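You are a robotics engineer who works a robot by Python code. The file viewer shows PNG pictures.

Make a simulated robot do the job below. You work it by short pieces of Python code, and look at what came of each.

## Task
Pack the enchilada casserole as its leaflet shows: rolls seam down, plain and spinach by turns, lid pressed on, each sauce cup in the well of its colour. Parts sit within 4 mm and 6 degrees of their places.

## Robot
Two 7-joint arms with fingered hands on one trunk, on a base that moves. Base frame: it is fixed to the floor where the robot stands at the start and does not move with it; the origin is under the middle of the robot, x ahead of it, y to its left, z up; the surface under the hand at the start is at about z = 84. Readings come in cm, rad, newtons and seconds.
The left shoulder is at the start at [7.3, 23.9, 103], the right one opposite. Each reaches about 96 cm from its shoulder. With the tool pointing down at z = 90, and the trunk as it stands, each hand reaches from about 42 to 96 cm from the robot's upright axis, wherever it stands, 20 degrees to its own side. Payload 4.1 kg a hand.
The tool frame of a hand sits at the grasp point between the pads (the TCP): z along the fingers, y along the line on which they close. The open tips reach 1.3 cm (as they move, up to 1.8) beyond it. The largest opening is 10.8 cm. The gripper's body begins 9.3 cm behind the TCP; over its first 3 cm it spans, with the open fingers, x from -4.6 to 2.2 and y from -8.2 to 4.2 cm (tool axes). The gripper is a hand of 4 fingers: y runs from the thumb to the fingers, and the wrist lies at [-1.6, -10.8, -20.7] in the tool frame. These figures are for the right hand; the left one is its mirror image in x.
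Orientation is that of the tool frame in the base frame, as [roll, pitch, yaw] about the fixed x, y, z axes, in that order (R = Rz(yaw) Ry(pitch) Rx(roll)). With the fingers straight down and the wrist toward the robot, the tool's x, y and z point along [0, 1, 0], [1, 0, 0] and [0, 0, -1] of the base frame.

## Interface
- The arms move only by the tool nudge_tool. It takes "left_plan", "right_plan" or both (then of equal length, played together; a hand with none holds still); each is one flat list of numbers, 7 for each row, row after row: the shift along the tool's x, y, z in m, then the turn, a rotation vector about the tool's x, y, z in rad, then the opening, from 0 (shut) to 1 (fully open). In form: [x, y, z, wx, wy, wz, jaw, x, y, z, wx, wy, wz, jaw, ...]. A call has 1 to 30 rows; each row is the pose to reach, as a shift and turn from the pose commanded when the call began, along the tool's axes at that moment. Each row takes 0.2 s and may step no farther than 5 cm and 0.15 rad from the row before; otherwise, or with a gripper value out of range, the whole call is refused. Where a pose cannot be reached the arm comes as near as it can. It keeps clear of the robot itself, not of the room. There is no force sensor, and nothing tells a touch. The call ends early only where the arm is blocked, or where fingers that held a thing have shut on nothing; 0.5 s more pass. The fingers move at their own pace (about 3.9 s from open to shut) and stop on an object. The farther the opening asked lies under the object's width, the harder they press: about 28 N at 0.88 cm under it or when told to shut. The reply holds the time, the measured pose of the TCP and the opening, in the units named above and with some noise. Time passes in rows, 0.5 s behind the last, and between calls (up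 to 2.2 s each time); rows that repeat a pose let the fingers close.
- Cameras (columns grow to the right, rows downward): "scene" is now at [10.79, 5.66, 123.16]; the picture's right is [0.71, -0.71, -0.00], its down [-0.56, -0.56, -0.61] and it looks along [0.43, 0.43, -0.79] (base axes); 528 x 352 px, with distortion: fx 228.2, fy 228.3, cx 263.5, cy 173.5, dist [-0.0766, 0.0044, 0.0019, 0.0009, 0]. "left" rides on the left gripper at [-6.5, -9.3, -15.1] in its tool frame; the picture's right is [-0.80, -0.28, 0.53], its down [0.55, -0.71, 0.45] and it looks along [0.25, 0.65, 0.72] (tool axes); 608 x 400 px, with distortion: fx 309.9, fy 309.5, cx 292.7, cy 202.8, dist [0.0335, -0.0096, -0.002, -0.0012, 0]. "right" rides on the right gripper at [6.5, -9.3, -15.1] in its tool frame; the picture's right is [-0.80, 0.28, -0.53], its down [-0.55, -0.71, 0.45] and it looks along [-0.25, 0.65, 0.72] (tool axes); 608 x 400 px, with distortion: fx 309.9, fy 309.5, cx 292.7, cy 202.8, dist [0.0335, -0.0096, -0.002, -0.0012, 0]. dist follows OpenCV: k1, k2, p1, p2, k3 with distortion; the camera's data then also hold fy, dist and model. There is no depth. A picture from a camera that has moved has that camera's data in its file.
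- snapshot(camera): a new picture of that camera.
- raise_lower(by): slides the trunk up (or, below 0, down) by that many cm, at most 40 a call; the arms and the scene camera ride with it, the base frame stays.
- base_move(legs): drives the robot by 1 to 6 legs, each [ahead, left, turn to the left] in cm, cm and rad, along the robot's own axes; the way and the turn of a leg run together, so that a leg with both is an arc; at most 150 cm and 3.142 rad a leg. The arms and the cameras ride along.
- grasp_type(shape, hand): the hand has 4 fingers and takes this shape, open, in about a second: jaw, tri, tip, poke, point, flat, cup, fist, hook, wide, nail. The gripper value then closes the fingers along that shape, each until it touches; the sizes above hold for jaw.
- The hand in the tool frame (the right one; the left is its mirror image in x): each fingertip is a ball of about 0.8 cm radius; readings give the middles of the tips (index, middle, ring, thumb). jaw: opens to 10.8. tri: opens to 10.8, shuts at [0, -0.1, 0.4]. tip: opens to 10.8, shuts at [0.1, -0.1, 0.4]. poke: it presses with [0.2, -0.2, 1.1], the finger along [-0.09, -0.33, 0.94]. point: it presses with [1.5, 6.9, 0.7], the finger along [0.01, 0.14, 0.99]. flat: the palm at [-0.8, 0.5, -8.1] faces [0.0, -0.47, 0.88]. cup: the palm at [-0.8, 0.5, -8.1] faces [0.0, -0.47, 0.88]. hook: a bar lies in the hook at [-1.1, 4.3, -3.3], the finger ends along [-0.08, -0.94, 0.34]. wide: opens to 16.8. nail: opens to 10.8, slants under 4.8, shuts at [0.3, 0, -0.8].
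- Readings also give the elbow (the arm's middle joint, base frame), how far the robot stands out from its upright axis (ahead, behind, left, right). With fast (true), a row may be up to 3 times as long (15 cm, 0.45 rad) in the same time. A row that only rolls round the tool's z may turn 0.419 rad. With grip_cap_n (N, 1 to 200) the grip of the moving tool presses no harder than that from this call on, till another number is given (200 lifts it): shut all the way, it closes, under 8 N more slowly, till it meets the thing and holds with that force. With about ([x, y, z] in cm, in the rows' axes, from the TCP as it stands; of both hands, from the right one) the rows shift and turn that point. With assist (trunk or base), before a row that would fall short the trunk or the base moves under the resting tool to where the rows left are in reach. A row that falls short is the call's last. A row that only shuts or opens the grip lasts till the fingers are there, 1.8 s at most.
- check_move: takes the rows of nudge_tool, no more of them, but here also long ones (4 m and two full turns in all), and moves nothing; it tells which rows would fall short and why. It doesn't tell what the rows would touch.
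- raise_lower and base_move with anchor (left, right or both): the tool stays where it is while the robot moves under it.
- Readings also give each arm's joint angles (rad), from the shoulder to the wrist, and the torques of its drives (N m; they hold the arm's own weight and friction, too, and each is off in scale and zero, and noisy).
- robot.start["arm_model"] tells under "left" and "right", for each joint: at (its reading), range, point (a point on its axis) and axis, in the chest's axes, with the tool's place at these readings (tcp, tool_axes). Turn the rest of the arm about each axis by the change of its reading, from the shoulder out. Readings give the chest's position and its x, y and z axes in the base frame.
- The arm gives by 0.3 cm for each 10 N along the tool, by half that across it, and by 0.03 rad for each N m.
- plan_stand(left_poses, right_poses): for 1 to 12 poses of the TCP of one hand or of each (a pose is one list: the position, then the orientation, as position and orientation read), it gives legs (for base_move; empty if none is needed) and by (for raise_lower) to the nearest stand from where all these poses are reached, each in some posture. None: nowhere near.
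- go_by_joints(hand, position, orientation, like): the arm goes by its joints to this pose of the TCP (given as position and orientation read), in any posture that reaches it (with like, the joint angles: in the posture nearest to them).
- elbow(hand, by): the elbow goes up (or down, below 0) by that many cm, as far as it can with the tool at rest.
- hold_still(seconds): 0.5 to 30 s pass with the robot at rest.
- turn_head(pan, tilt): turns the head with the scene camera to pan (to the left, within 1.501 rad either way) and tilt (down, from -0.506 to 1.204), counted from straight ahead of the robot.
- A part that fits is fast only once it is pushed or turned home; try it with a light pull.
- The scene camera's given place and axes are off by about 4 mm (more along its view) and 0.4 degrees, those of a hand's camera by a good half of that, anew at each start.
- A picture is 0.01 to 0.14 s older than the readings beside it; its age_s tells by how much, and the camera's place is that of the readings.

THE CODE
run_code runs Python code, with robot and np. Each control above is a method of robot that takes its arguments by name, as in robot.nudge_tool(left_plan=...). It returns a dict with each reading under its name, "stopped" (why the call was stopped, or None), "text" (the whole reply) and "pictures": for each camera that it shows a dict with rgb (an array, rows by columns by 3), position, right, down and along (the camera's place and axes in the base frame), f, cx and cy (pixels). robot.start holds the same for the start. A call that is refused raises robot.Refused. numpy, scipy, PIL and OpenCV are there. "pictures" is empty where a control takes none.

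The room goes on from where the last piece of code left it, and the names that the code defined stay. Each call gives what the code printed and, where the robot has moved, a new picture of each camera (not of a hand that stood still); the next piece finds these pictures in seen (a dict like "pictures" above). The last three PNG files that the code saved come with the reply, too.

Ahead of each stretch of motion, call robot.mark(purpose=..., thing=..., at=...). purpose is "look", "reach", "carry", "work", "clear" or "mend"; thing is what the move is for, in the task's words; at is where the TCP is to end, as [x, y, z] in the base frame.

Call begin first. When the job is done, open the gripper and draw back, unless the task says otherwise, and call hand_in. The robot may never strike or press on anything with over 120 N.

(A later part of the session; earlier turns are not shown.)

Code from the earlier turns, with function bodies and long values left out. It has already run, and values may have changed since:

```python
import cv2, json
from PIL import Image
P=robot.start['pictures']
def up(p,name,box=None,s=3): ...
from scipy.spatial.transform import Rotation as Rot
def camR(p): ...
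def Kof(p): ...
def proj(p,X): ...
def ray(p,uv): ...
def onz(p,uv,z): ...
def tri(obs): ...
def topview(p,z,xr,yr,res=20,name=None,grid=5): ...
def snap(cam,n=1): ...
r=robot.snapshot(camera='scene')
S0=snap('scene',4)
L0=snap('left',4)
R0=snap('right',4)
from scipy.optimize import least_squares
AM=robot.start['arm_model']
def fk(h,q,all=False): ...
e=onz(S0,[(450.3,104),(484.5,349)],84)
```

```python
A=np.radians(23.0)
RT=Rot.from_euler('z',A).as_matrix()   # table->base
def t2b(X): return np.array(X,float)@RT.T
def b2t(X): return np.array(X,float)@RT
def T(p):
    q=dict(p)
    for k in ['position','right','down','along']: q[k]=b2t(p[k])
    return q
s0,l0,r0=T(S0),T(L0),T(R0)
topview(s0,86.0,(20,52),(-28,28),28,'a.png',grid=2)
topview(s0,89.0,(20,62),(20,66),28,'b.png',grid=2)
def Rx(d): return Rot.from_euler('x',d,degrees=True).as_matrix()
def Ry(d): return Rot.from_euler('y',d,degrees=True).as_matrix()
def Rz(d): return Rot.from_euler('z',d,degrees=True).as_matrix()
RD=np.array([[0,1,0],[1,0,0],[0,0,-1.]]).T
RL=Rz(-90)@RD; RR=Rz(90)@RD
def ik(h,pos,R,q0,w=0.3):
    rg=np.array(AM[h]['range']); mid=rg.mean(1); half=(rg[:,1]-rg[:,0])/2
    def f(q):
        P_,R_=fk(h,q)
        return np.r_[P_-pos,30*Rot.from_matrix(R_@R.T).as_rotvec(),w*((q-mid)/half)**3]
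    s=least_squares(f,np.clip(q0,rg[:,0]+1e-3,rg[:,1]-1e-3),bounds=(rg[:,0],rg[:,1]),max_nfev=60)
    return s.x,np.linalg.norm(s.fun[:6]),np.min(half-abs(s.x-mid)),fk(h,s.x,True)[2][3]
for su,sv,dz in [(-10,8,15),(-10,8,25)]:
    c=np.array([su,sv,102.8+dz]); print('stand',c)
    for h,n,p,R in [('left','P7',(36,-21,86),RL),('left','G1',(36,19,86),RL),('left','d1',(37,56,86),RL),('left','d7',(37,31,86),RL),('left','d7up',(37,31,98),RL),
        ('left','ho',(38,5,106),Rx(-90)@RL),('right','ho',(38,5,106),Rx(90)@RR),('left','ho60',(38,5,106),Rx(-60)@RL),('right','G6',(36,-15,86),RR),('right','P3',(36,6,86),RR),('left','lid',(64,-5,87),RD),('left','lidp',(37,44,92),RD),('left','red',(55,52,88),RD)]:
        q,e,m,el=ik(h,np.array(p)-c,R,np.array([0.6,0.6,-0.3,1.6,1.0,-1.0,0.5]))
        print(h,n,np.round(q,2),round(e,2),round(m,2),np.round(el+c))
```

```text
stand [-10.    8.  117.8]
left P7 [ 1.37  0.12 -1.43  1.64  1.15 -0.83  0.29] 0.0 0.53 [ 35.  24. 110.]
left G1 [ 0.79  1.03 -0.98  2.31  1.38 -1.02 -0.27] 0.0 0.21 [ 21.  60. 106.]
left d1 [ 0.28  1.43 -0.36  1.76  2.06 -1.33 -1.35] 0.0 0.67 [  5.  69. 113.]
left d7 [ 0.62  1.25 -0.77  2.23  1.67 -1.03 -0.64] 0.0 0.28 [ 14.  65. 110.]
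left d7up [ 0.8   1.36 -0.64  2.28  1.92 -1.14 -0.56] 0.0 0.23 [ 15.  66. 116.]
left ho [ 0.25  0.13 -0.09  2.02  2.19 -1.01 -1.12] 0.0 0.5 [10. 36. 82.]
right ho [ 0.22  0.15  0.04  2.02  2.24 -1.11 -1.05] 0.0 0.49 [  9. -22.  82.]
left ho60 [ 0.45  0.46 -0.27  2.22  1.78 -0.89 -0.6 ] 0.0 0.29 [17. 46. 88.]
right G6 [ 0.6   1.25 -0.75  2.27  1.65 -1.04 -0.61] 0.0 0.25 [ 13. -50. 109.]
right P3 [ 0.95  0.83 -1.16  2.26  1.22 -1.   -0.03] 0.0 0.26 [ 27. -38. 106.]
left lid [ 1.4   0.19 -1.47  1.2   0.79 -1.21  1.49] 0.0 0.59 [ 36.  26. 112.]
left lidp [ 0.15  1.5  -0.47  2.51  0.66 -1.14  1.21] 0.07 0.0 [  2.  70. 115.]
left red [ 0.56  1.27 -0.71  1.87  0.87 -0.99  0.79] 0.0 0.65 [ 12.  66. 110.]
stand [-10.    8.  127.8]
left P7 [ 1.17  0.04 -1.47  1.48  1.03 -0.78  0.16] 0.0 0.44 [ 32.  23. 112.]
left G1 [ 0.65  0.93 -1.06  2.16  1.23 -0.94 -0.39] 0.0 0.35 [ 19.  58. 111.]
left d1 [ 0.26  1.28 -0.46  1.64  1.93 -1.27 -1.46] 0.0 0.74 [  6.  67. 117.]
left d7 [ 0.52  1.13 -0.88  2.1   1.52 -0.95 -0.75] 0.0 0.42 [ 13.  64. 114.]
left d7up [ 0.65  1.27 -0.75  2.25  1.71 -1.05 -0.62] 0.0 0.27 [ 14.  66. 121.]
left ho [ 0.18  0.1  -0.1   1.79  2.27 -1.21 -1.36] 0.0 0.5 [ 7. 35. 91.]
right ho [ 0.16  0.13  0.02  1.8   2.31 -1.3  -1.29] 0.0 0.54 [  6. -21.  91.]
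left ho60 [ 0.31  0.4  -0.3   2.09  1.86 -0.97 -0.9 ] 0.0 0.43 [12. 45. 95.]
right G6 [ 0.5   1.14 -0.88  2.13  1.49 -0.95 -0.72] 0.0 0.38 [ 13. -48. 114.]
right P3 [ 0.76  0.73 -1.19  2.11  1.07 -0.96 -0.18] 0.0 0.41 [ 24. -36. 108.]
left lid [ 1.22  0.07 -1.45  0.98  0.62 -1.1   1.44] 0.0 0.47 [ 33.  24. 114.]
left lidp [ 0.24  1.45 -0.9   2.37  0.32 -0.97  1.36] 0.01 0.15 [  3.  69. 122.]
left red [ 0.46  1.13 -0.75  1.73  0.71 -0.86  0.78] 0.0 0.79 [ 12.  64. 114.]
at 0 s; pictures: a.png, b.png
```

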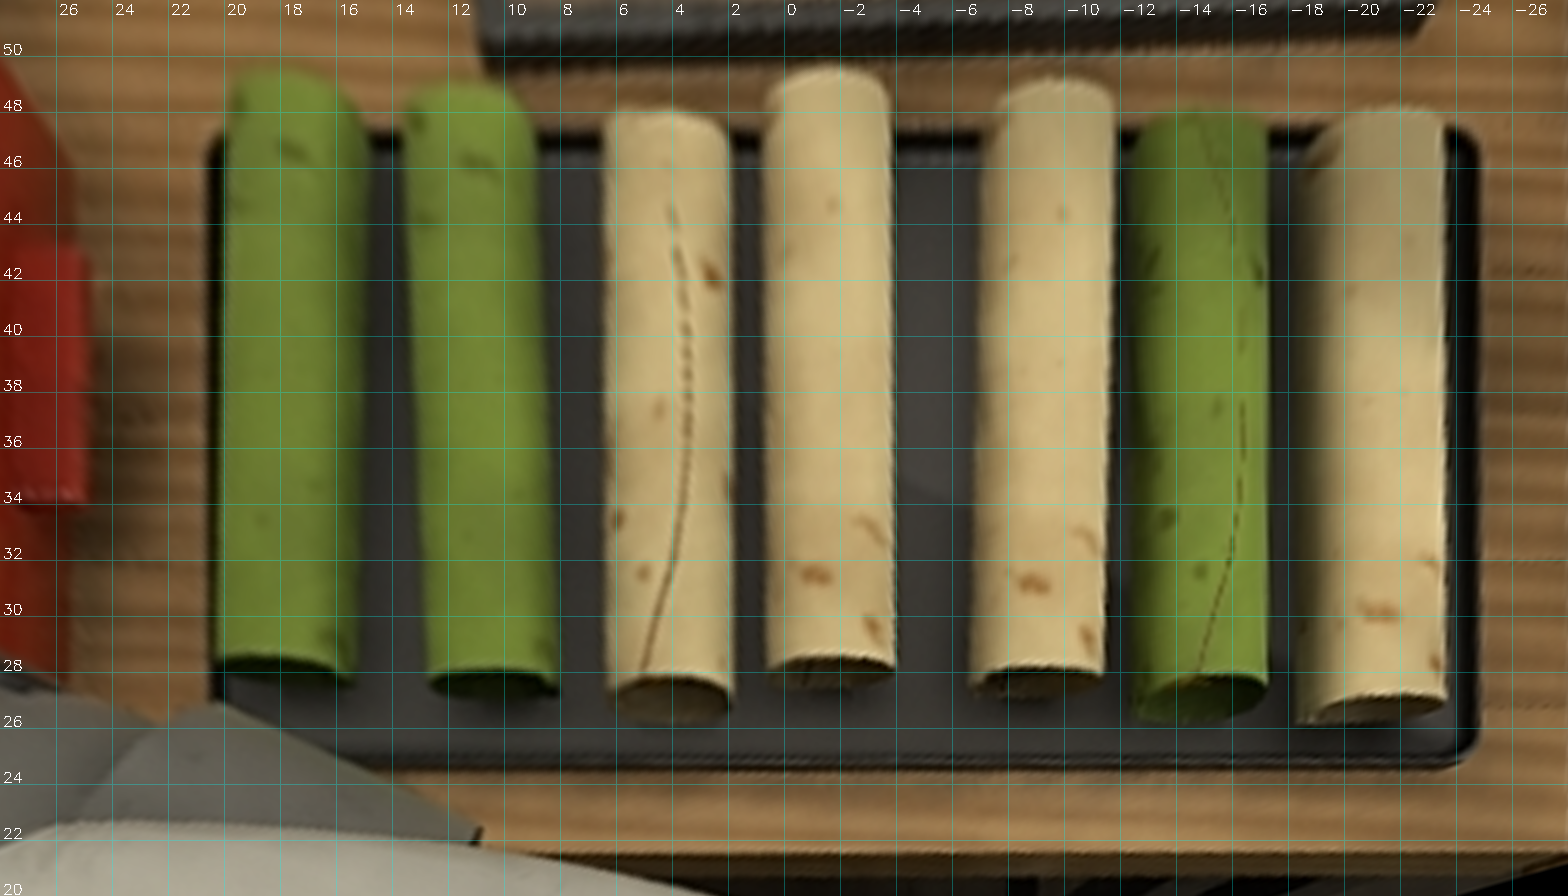

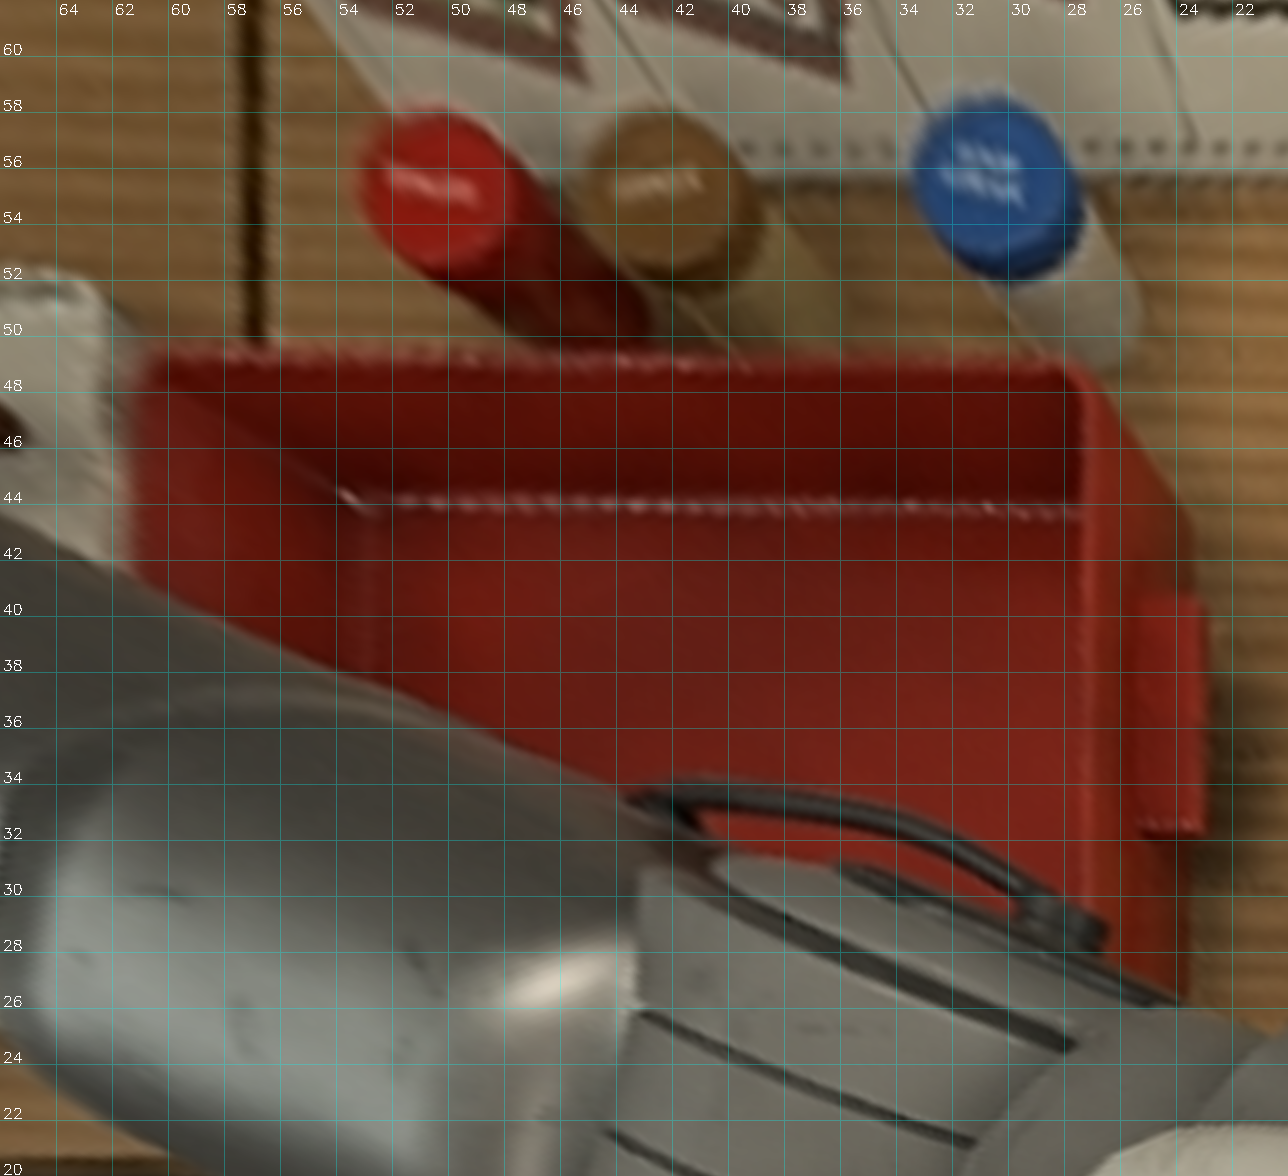

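```python
ST={}
def upd(r):
    global ST
    ST=r
    if r.get('stopped'): print('STOPPED',r['stopped'])
    return r
def pose(h):
    return b2t(ST[h+'_position']), RT.T@Rot.from_euler('xyz',ST[h+'_orientation']).as_matrix()
def mark(purpose,thing,at): robot.mark(purpose=purpose,thing=thing,at=[round(float(x),1) for x in t2b(at)])
mark('reach','stand before the rolls and the casserole',(33,58,111))
upd(robot.base_move(legs=[[-13.0,3.4,0.406]]))
upd(robot.raise_lower(by=23,anchor='both'))
mark('look','rolls and casserole',(33,58,111))
r=upd(robot.turn_head(pan=0.3,tilt=0.95))
print(r['text']); print(pose('left'),pose('right'))
```

```text
time_s: 7.6
left_position: [7.39, 66.6, 111.3]
left_orientation: [-3.139, 0.002, 1.977]
left_finger_gap: 10.75
left_shape: jaw
left_fingertips: [[-0.96, 6.16, 0.45], [0.99, 6.16, 0.4], [2.79, 6.15, 0.05], [0.71, -6.06, 0.13]]
left_joint angles: [-0.154, 1.199, 0.567, 2.314, 1.232, -1.545, 0.475]
left_joint torques: [5.48, 17.68, 8.66, 2.29, -1.24, 0.67, 0.06]
left_elbow: [-31.78, 58.57, 113.36]
right_position: [47.67, 29.76, 110.36]
right_orientation: [-3.14, 0.003, 1.977]
right_finger_gap: 10.78
right_shape: jaw
right_fingertips: [[0.93, 6.11, 0.41], [-0.98, 6.19, 0.45], [-2.78, 6.17, 0.0], [-0.65, -6.11, 0.23]]
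right_joint angles: [1.211, 0.396, -0.901, 1.792, 0.651, -1.815, 1.281]
right_joint torques: [24.34, 6.42, 8.01, 1.36, -1.54, 0.16, 0.16]
right_elbow: [39.74, -7.23, 116.28]
trunk travel left (down, up): [-76.6, 17.4]
robot x, y, heading: [-13.14, 0.79, 0.408]
stands out: [75.6, 28.9, 68.4, 34.4]
chest position: [-13.07, 1.05, 125.88]
chest axes: [[0.9187, 0.395, -0.0034], [-0.3951, 0.9187, -0.0021], [0.0023, 0.0032, 1.0]]
head pan, tilt: [0.3, 0.951]
(array([ 32.82522402,  58.4181202 , 111.3       ]), array([[-0.00477792,  0.99998525, -0.00258307],
       [ 0.99998659,  0.00477273, -0.00201236],
       [-0.002     , -0.00259265, -0.99999464]])) (array([ 55.50862475,   8.76807154, 110.36      ]), array([[-0.00477791,  0.99998734, -0.0015783 ],
       [ 0.99998409,  0.00477314, -0.00300757],
       [-0.003     , -0.00159265, -0.99999423]]))
at 8 s; pictures: scene, right, left
```

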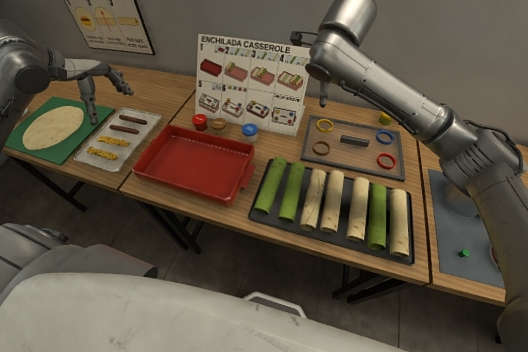

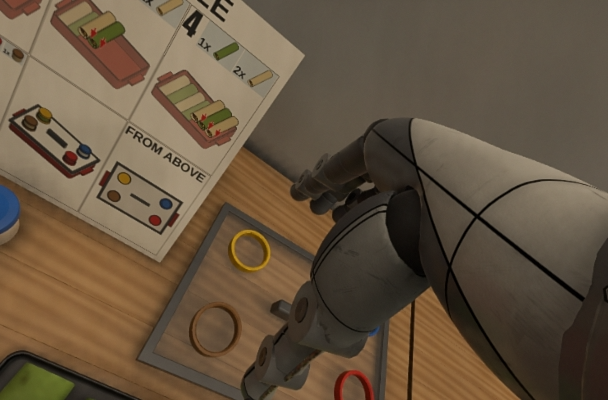

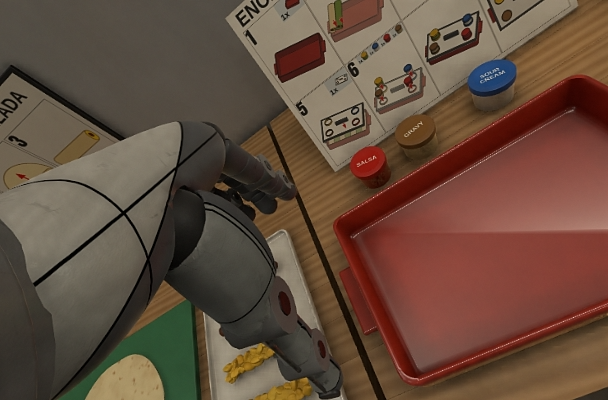

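```python
s1,l1,r1=T(snap('scene',5)),T(snap('left',5)),T(snap('right',5))
up(s1,'a.png',(120,20,430,275),5)
up(l1,'b.png',(310,40,608,400),4)
up(r1,'c.png',(0,0,400,400),3.5)
print(s1['position'],l1['position'],r1['position'])
```

```text
[  0.51717695   8.3844456  145.73      ] [ 23.69064222  51.8447333  126.27      ] [ 46.19473624  15.28539315 125.52      ]
at 8 s; pictures: a.png, b.png, c.png
```

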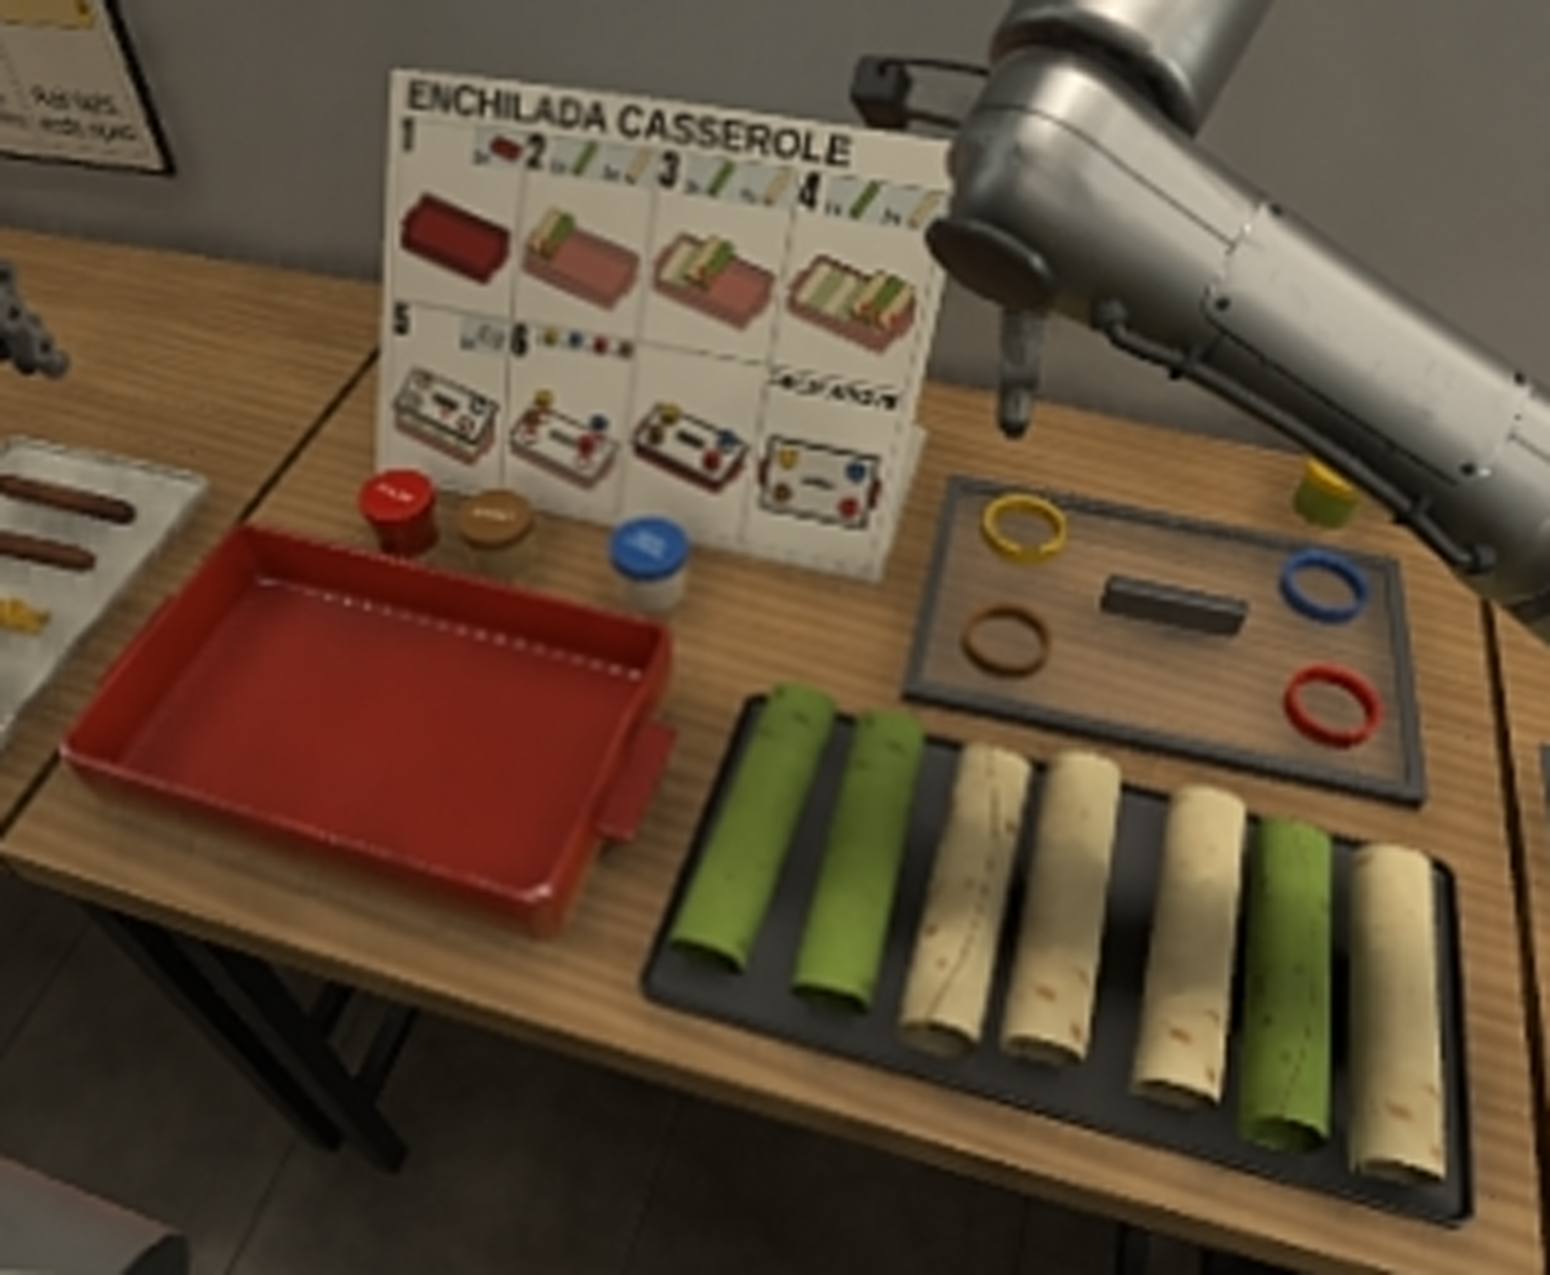

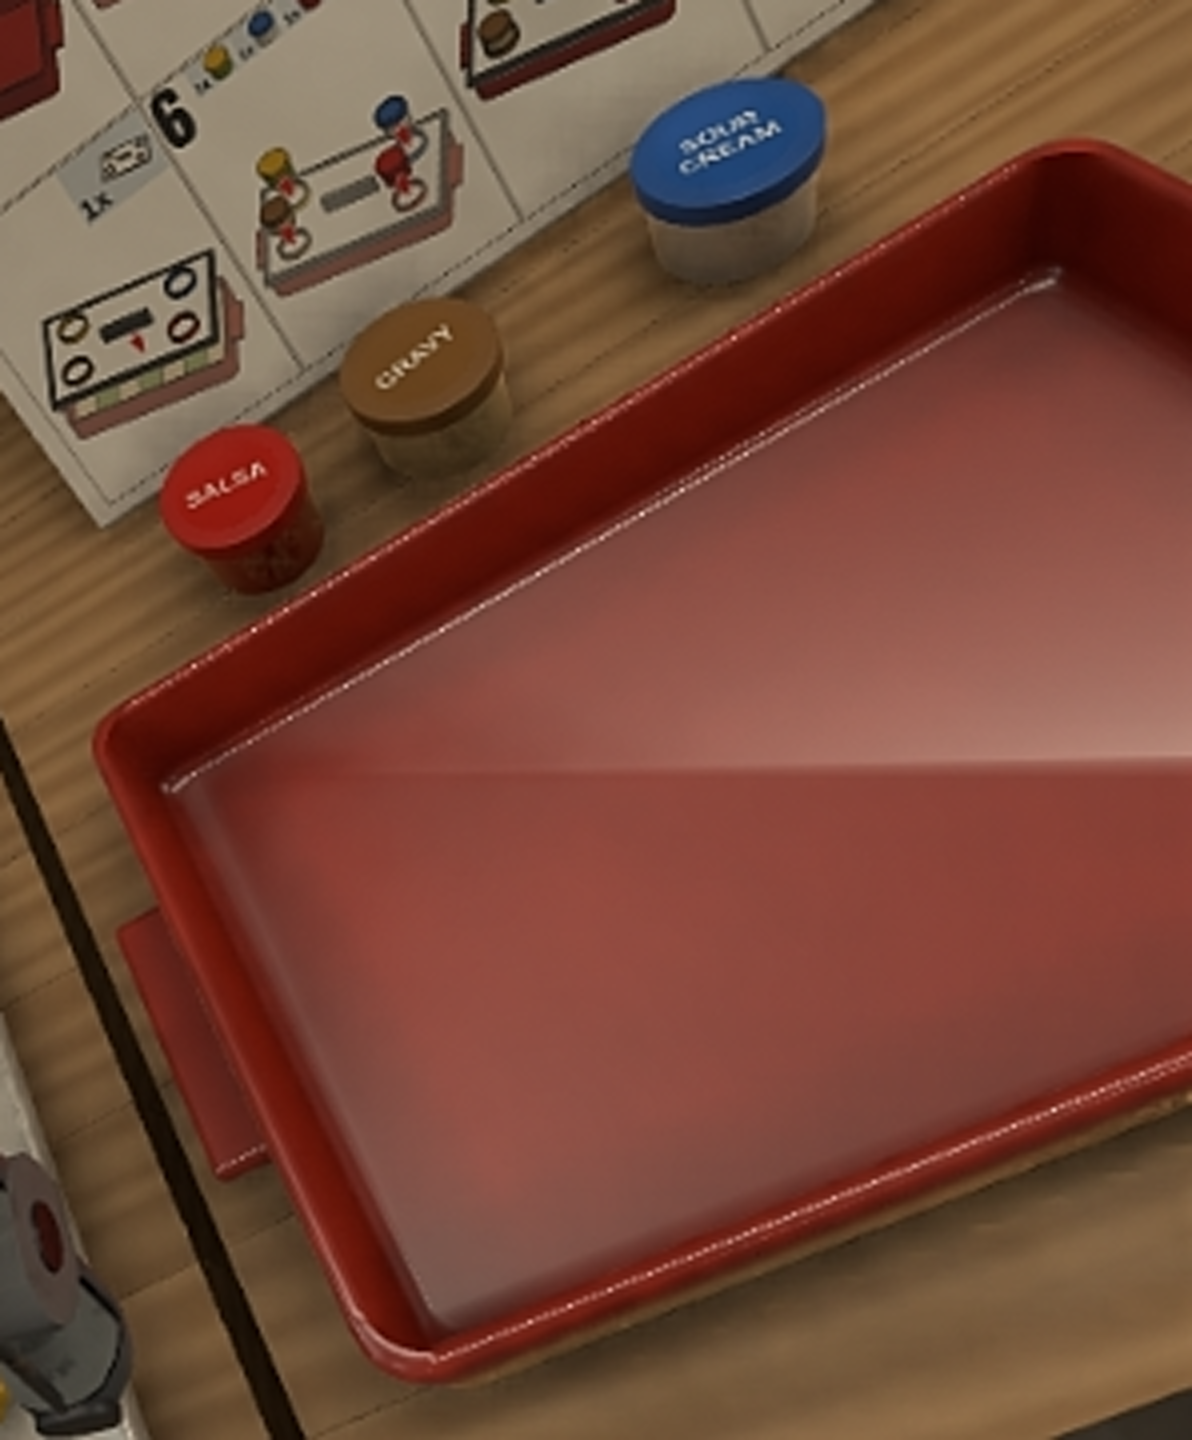

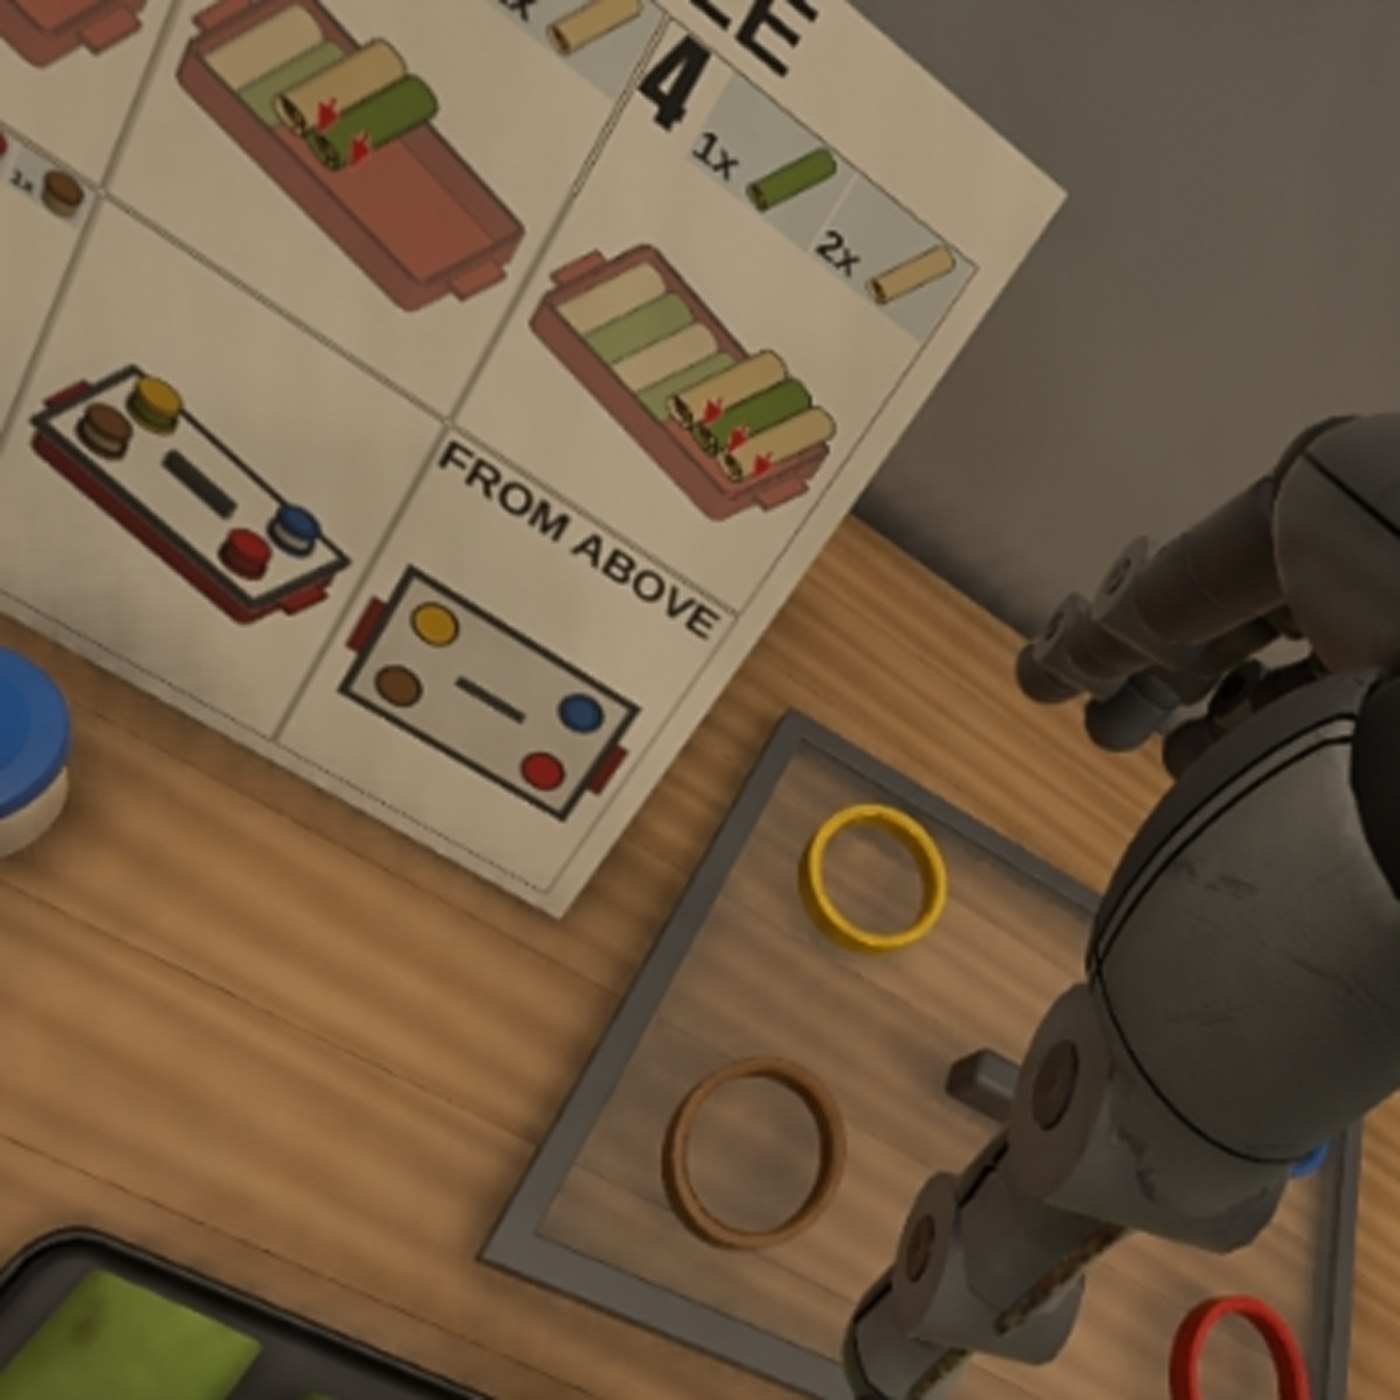

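```python
from scipy.spatial.transform import Slerp
from scipy.ndimage import gaussian_filter1d
GAP={'left':10.8,'right':10.8}
def dense(h,wps,blend,start=None):
    p0,R0_=start if start is not None else pose(h)
    Ps=[p0];Rs=[R0_];Gs=[GAP[h]];Vs=[]
    for w in wps:
        Ps.append(np.array(w[0],float)); Rs.append(w[1] if len(w)>1 and w[1] is not None else Rs[-1]); Gs.append(w[2] if len(w)>2 and w[2] is not None else Gs[-1]); Vs.append(w[3] if len(w)>3 else 4.2)
    ts=[0]
    for i in range(len(wps)):
        ang=Rot.from_matrix(Rs[i+1]@Rs[i].T).magnitude()
        ts.append(ts[-1]+max(np.linalg.norm(Ps[i+1]-Ps[i])/Vs[i],ang/0.13,abs(Gs[i+1]-Gs[i])/0.55 if Gs[i+1]>0 and Gs[i]>0 else 0,1e-3))
    ts=np.array(ts); dt=0.02; pad=3*blend
    t=np.arange(-pad,ts[-1]+pad+dt,dt); tc=np.clip(t,0,ts[-1])
    Pd=np.stack([np.interp(tc,ts,np.array(Ps)[:,k]) for k in range(3)],1)
    Q=Slerp(ts,Rot.from_matrix(Rs))(tc).as_quat()
    for i in range(1,len(Q)):
        if Q[i]@Q[i-1]<0: Q[i]*=-1
    G=np.interp(tc,ts,Gs)
    if blend>0:
        Pd=gaussian_filter1d(Pd,blend/dt,axis=0,mode='nearest',truncate=3); Q=gaussian_filter1d(Q,blend/dt,axis=0,mode='nearest',truncate=3)
    return t,Pd,Q,G,ts[-1],(p0,R0_),(Ps[-1],Rs[-1],Gs[-1])
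def rows(h,wps,n=None,blend=0.6,start=None):
    t,Pd,Q,G,Tt,(p0,R0_),end=dense(h,wps,blend,start)
    if n is None: n=max(1,int(np.ceil(Tt+2*blend)))
    tt=np.linspace(-blend,Tt+blend,n+1)[1:]; out=[];ab=[]
    for j,x in enumerate(tt):
        i=np.argmin(abs(t-x)); p,R,g=Pd[i],Rot.from_quat(Q[i]).as_matrix(),G[i]
        if j==n-1: p,R,g=end
        out.append(list(R0_.T@(p-p0)/100)+list(Rot.from_matrix(R0_.T@R).as_rotvec())+[min(1,max(0,g/10.8))]); ab.append(p)
    return np.array(out),np.array(ab)
def plan(left=None,right=None,blend=0.6,start={}):
    d={h:w for h,w in (('left',left),('right',right)) if w}
    n=max(len(rows(h,w,None,blend,start.get(h))[0]) for h,w in d.items())
    return {h+'_plan':[float(x) for x in rows(h,w,n,blend,start.get(h))[0].ravel()] for h,w in d.items()},n
def show(h):
    p,R=pose(h); print(h,np.round(p,2),'x',np.round(R[:,0],3),'z',np.round(R[:,2],3),'gap',ST[h+'_finger_gap'],'elbow',np.round(b2t(ST[h+'_elbow'])),'q',np.round(ST[h+'_joint angles'],2))
def go(left=None,right=None,blend=0.6,start={},**kw):
    pl,n=plan(left,right,blend,start)
    r=upd(robot.nudge_tool(**pl,**kw))
    extra=[l for l in r['text'].split('\n') if not l.startswith(('left_','right_','time_s','trunk travel','robot x','stands out','chest','head pan'))]
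    print('rows',n,extra)
    for k,v in pl.items():
        h=k[:-5]; GAP[h]=v[-1]*10.8; show(h)
    return r
def chk(left=None,right=None,blend=0.6):
    pl,n=plan(left,right,blend); print(n,robot.check_move(**pl)['text'])
chk(left=[((46,50,109),RL,5.6)],right=[((42,-42,106),RR,5.6)])
chk(left=[((46,50,109),RL,5.6),((38,-20,95),RL,5.6,5.9)][:1])
```

```text
14 every row is in reach
left fingertips at the last pose, as now bent (base frame): [[24.4, 57.9, 108.7], [26.2, 58.5, 108.7], [27.8, 59.2, 109.1], [21.1, 69.7, 108.9]]
right fingertips at the last pose, as now bent (base frame): [[51.7, -17.2, 105.7], [53.4, -16.3, 105.7], [55.0, -15.6, 106.1], [57.9, -27.8, 105.9]]
14 every row is in reach
left fingertips at the last pose, as now bent (base frame): [[24.4, 57.9, 108.7], [26.2, 58.5, 108.7], [27.8, 59.2, 109.1], [21.1, 69.7, 108.9]]
at 8 s; pictures: scene
```

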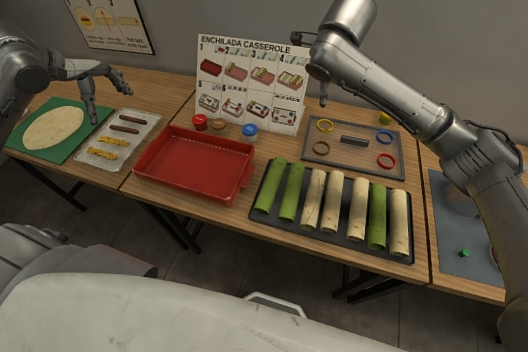

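```python
def simcam(h,p,R):
    ref,(p0,R0_)={'left':(l1,PL1),'right':(r1,PR1)}[h]
    q=dict(ref); M=R@R0_.T
    q['position']=np.array(p)+M@(ref['position']-p0)
    for k in ['right','down','along']: q[k]=M@ref[k]
    return q
PL1,PR1=pose('left'),pose('right')
for p in [(44,40,110),(44,25,108),(42,0,104),(38,-20,95)]:
    c=simcam('left',p,RL)
    print(p,np.round(proj(c,[(27,28,89),(49,28,89),(27,18,86),(47,18,86),(27,0,86),(47,0,86),(27,-21,86),(37,-21,86),(47,-21,86)])).tolist())
mark('reach','first plain roll',(44,25,108))
go(left=[((44,25,108),RL,5.4)],right=[((38,-38,113),RR,5.4)])
s2,l2,r2=T(snap('scene',5)),T(snap('left',5)),T(snap('right',5))
up(l2,'a.png',None,2.5);up(r2,'b.png',None,2.5);up(s2,'c.png',None,3)
```

```text
(44, 40, 110) [[475.0, 164.0], [322.0, 258.0], [431.0, 133.0], [319.0, 207.0], [375.0, 78.0], [289.0, 144.0], [333.0, 37.0], [298.0, 66.0], [265.0, 93.0]]
(44, 25, 108) [[595.0, 265.0], [364.0, 375.0], [506.0, 197.0], [352.0, 285.0], [417.0, 113.0], [307.0, 189.0], [358.0, 56.0], [315.0, 90.0], [276.0, 121.0]]
(42, 0, 104) [[-10000.0, -10000.0], [-10000.0, -10000.0], [803.0, 513.0], [457.0, 618.0], [541.0, 244.0], [348.0, 343.0], [412.0, 119.0], [348.0, 163.0], [291.0, 202.0]]
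(38, -20, 95) [[-10000.0, -10000.0], [-10000.0, -10000.0], [-10000.0, -10000.0], [-10000.0, -10000.0], [-10000.0, -10000.0], [365.0, 785.0], [477.0, 218.0], [360.0, 284.0], [264.0, 339.0]]
rows 14 ["left joints allow a turn about the tool's z of: [2.793, -2.967]", "right joints allow a turn about the tool's z of: [3.491, -2.269]"]
left [ 44.13  24.68 108.08] x [1.    0.004 0.   ] z [-0.     0.005 -1.   ] gap 5.32 elbow [ 22.  55. 113.] q [ 0.8   0.89 -0.36  2.03  1.7  -1.59 -0.46]
right [ 37.89 -38.13 112.82] x [-1.     0.003 -0.002] z [ 0.002 -0.003 -1.   ] gap 5.32 elbow [  7. -54. 121.] q [ 0.46  1.36  0.03  1.84  2.1  -1.72 -0.93]
at 12 s; pictures: scene, right, left, a.png, b.png, c.png
```

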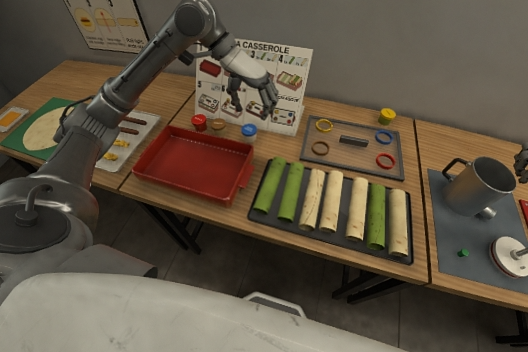

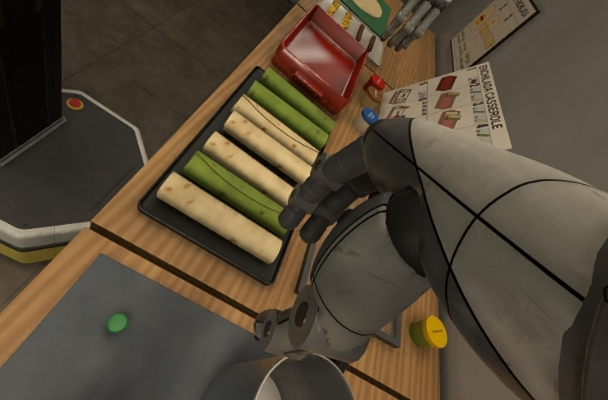

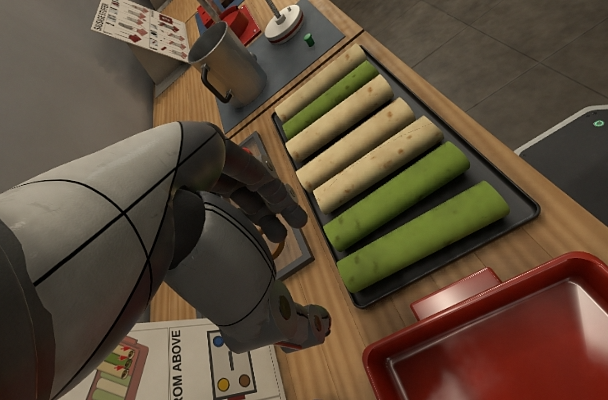

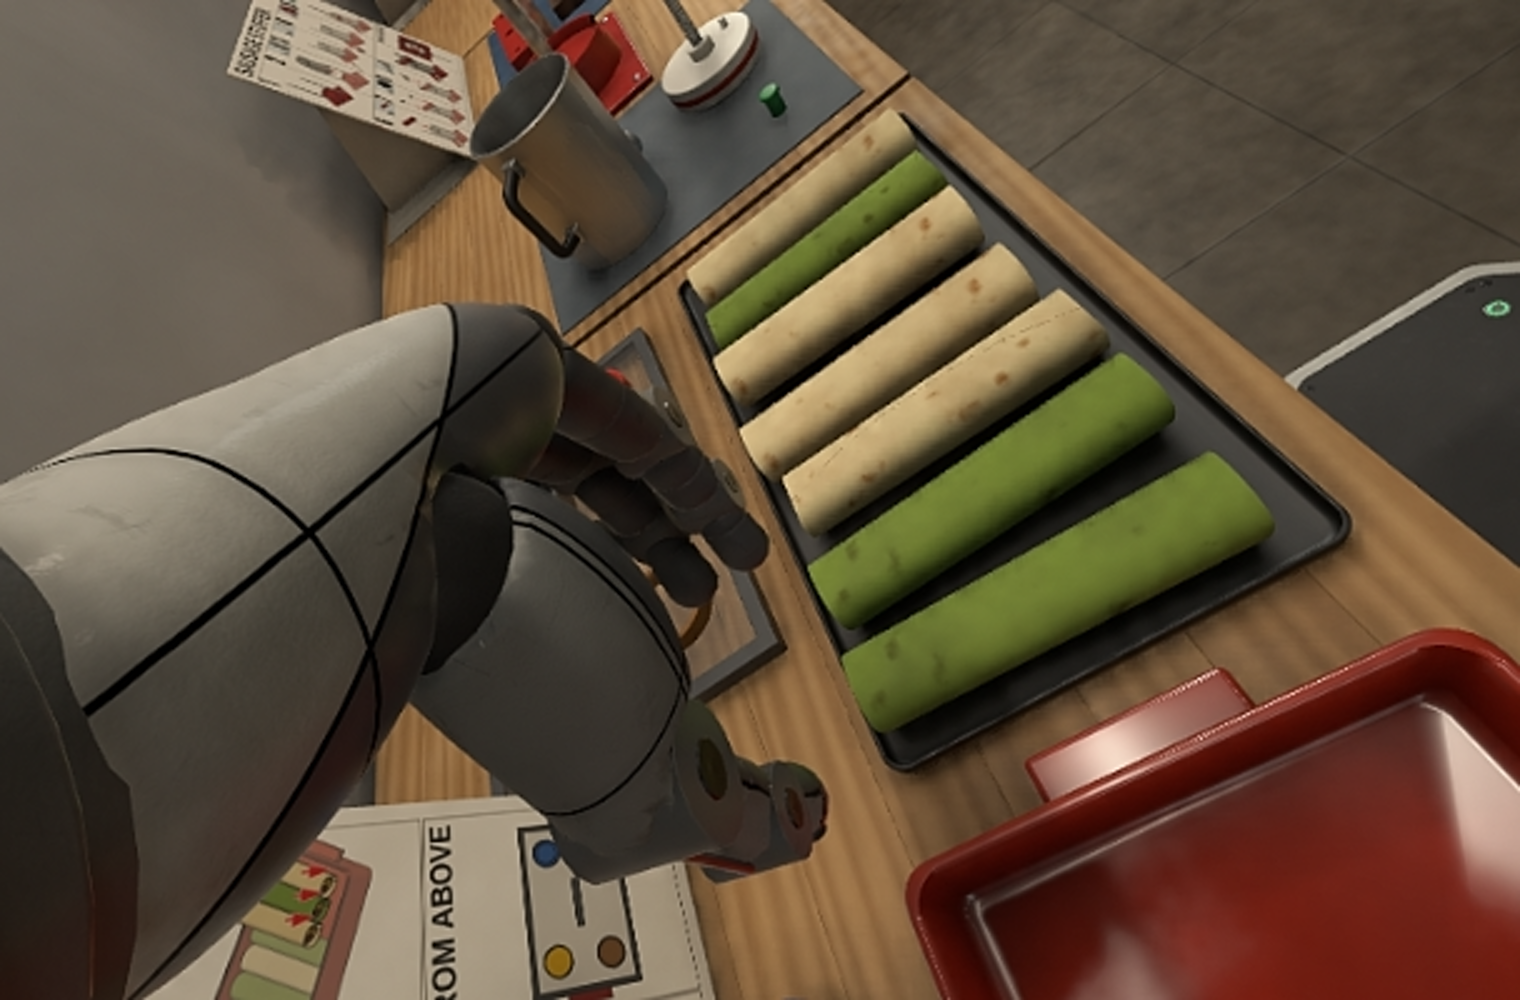

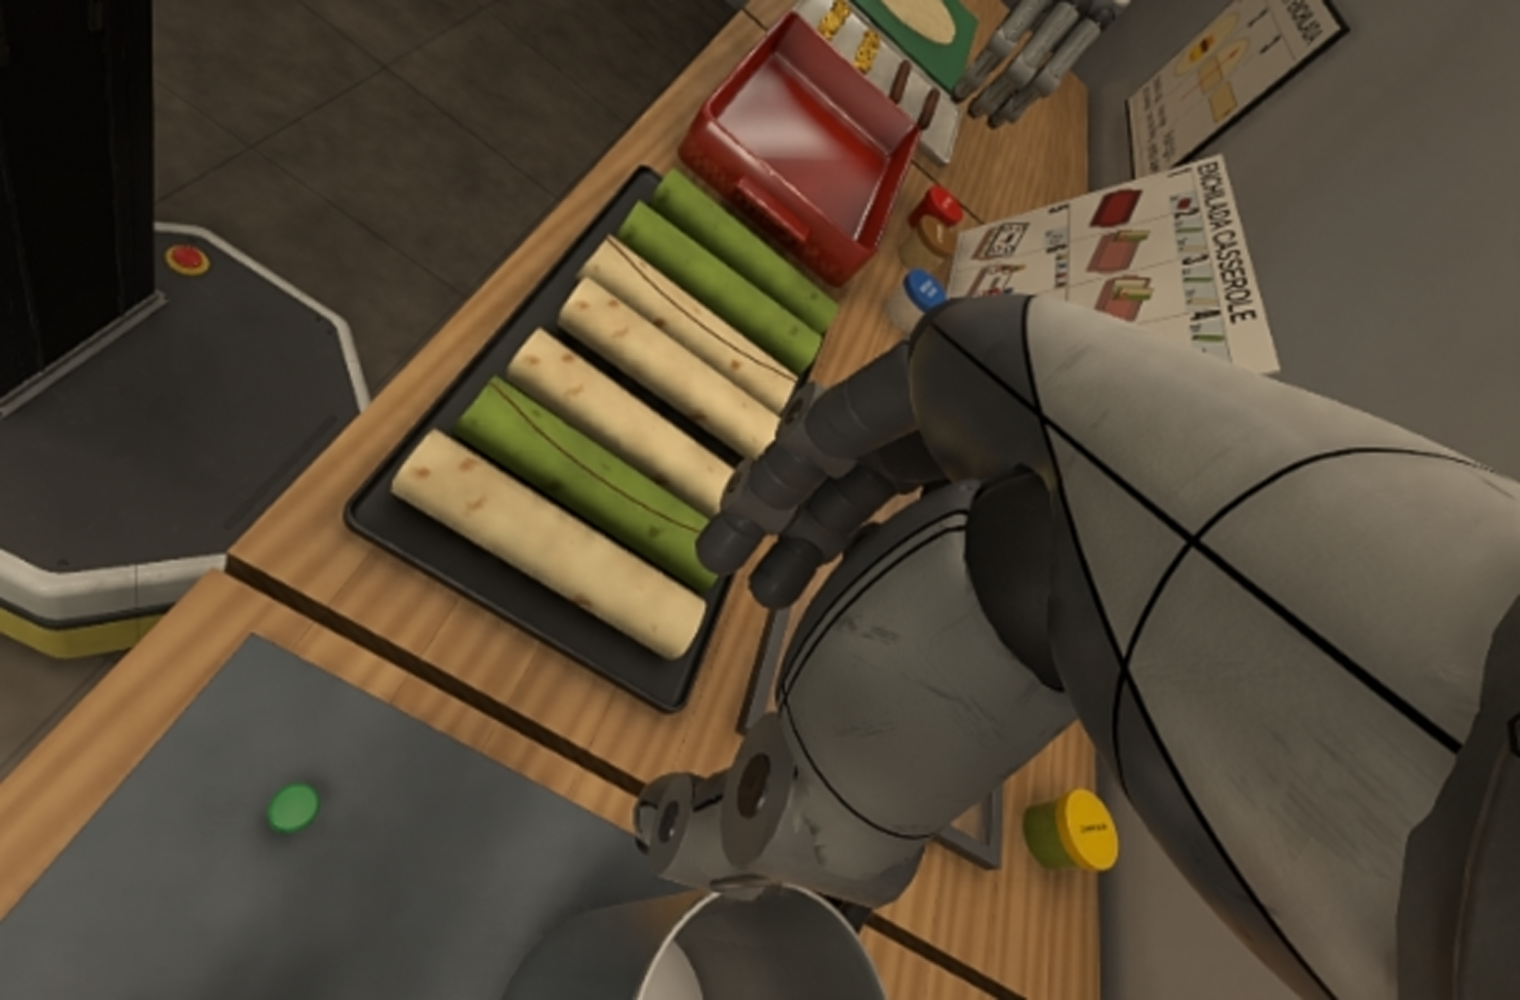

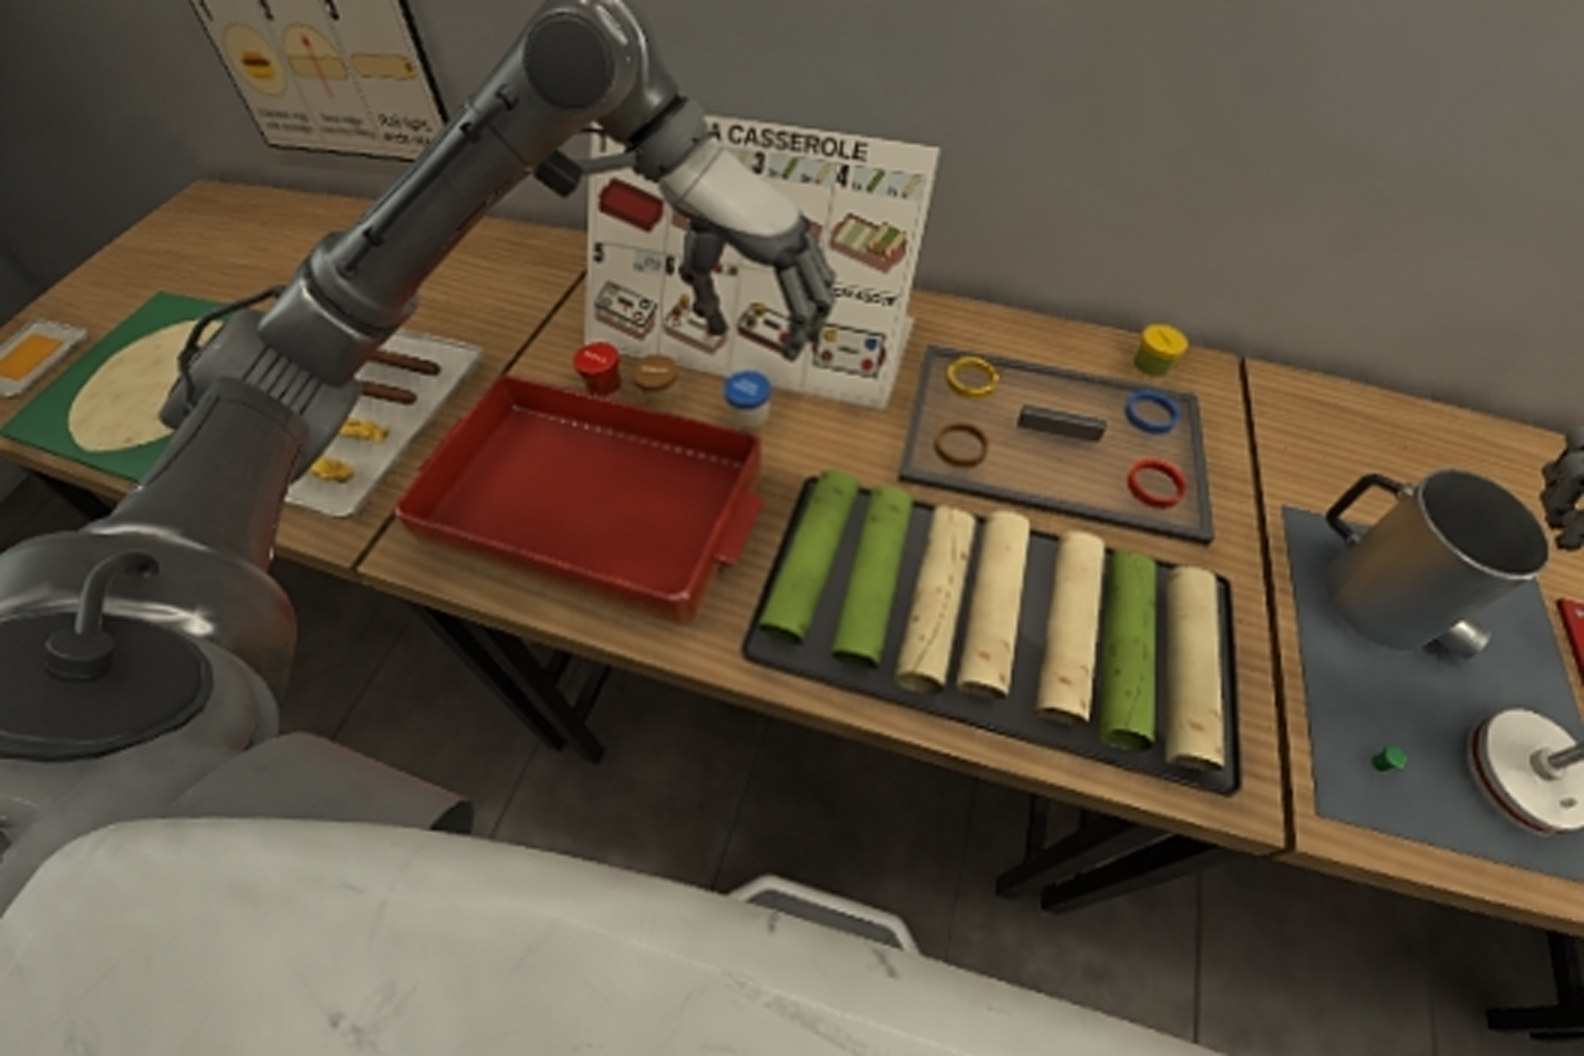

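```python
V={'s0':s0,'l0':l0,'r0':r0,'s2':s2,'l1':l1,'r1':r1,'l2':l2,'r2':r2}
c_br=tri([(l0,(492.5,231)),(r1,(159.5,262)),(s0,(284.7,112)),(s1,(295.3,135.7))]);c_tr=tri([(l0,(315.7,51)),(r1,(305,55)),(s2,(313,49))]);c_bl=tri([(l1,(335,171.5)),(r2,(383,92))]);c_tl=tri([(l1,(225,17)),(r2,(488,62)),(s1,(198,33.6))])
print(c_br,c_tr,c_bl,c_tl,sep='\n')
ims=[topview(V[k],87.0,(22,52),(-26,24),16,None,grid=2) for k in ['s0','s2','l2','r2']]
Image.fromarray(np.vstack([np.hstack(ims[:2]),np.hstack(ims[2:])])).save('a.png')
ims=[topview(V[k],89.0,(22,62),(20,66),17,None,grid=2) for k in ['s0','s2','l2','l1']]
Image.fromarray(np.vstack([np.hstack(ims[:2]),np.hstack(ims[2:])])).save('b.png')
ims=[topview(V[k],86.5,(48,88),(-26,16),14,None,grid=2) for k in ['s0','s2','l0','r0','r1','r2']]
Image.fromarray(np.vstack([np.hstack(ims[:3]),np.hstack(ims[3:])])).save('c.png')
```

```text
(array([61.89163558, 14.93178985, 84.52895889]), [array([0.8, 0.9]), array([-1.1, -1.4]), array([ 0.2, -0.3]), array([0.5, 0.3])])
(array([ 76.48154864,  14.94246495, 110.55344499]), [array([-0.4, -1.5]), array([-2.1, -0.3]), array([0.4, 0.1])])
(array([61.61889411, 56.63763117, 85.06577561]), [array([-0.7, -0.9]), array([-0.6,  0. ])])
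(array([ 76.76146373,  56.7708413 , 110.53666918]), [array([-2.3, -0.7]), array([-2.3,  0.4]), array([ 1. , -0.8])])
at 12 s; pictures: a.png, b.png, c.png
```

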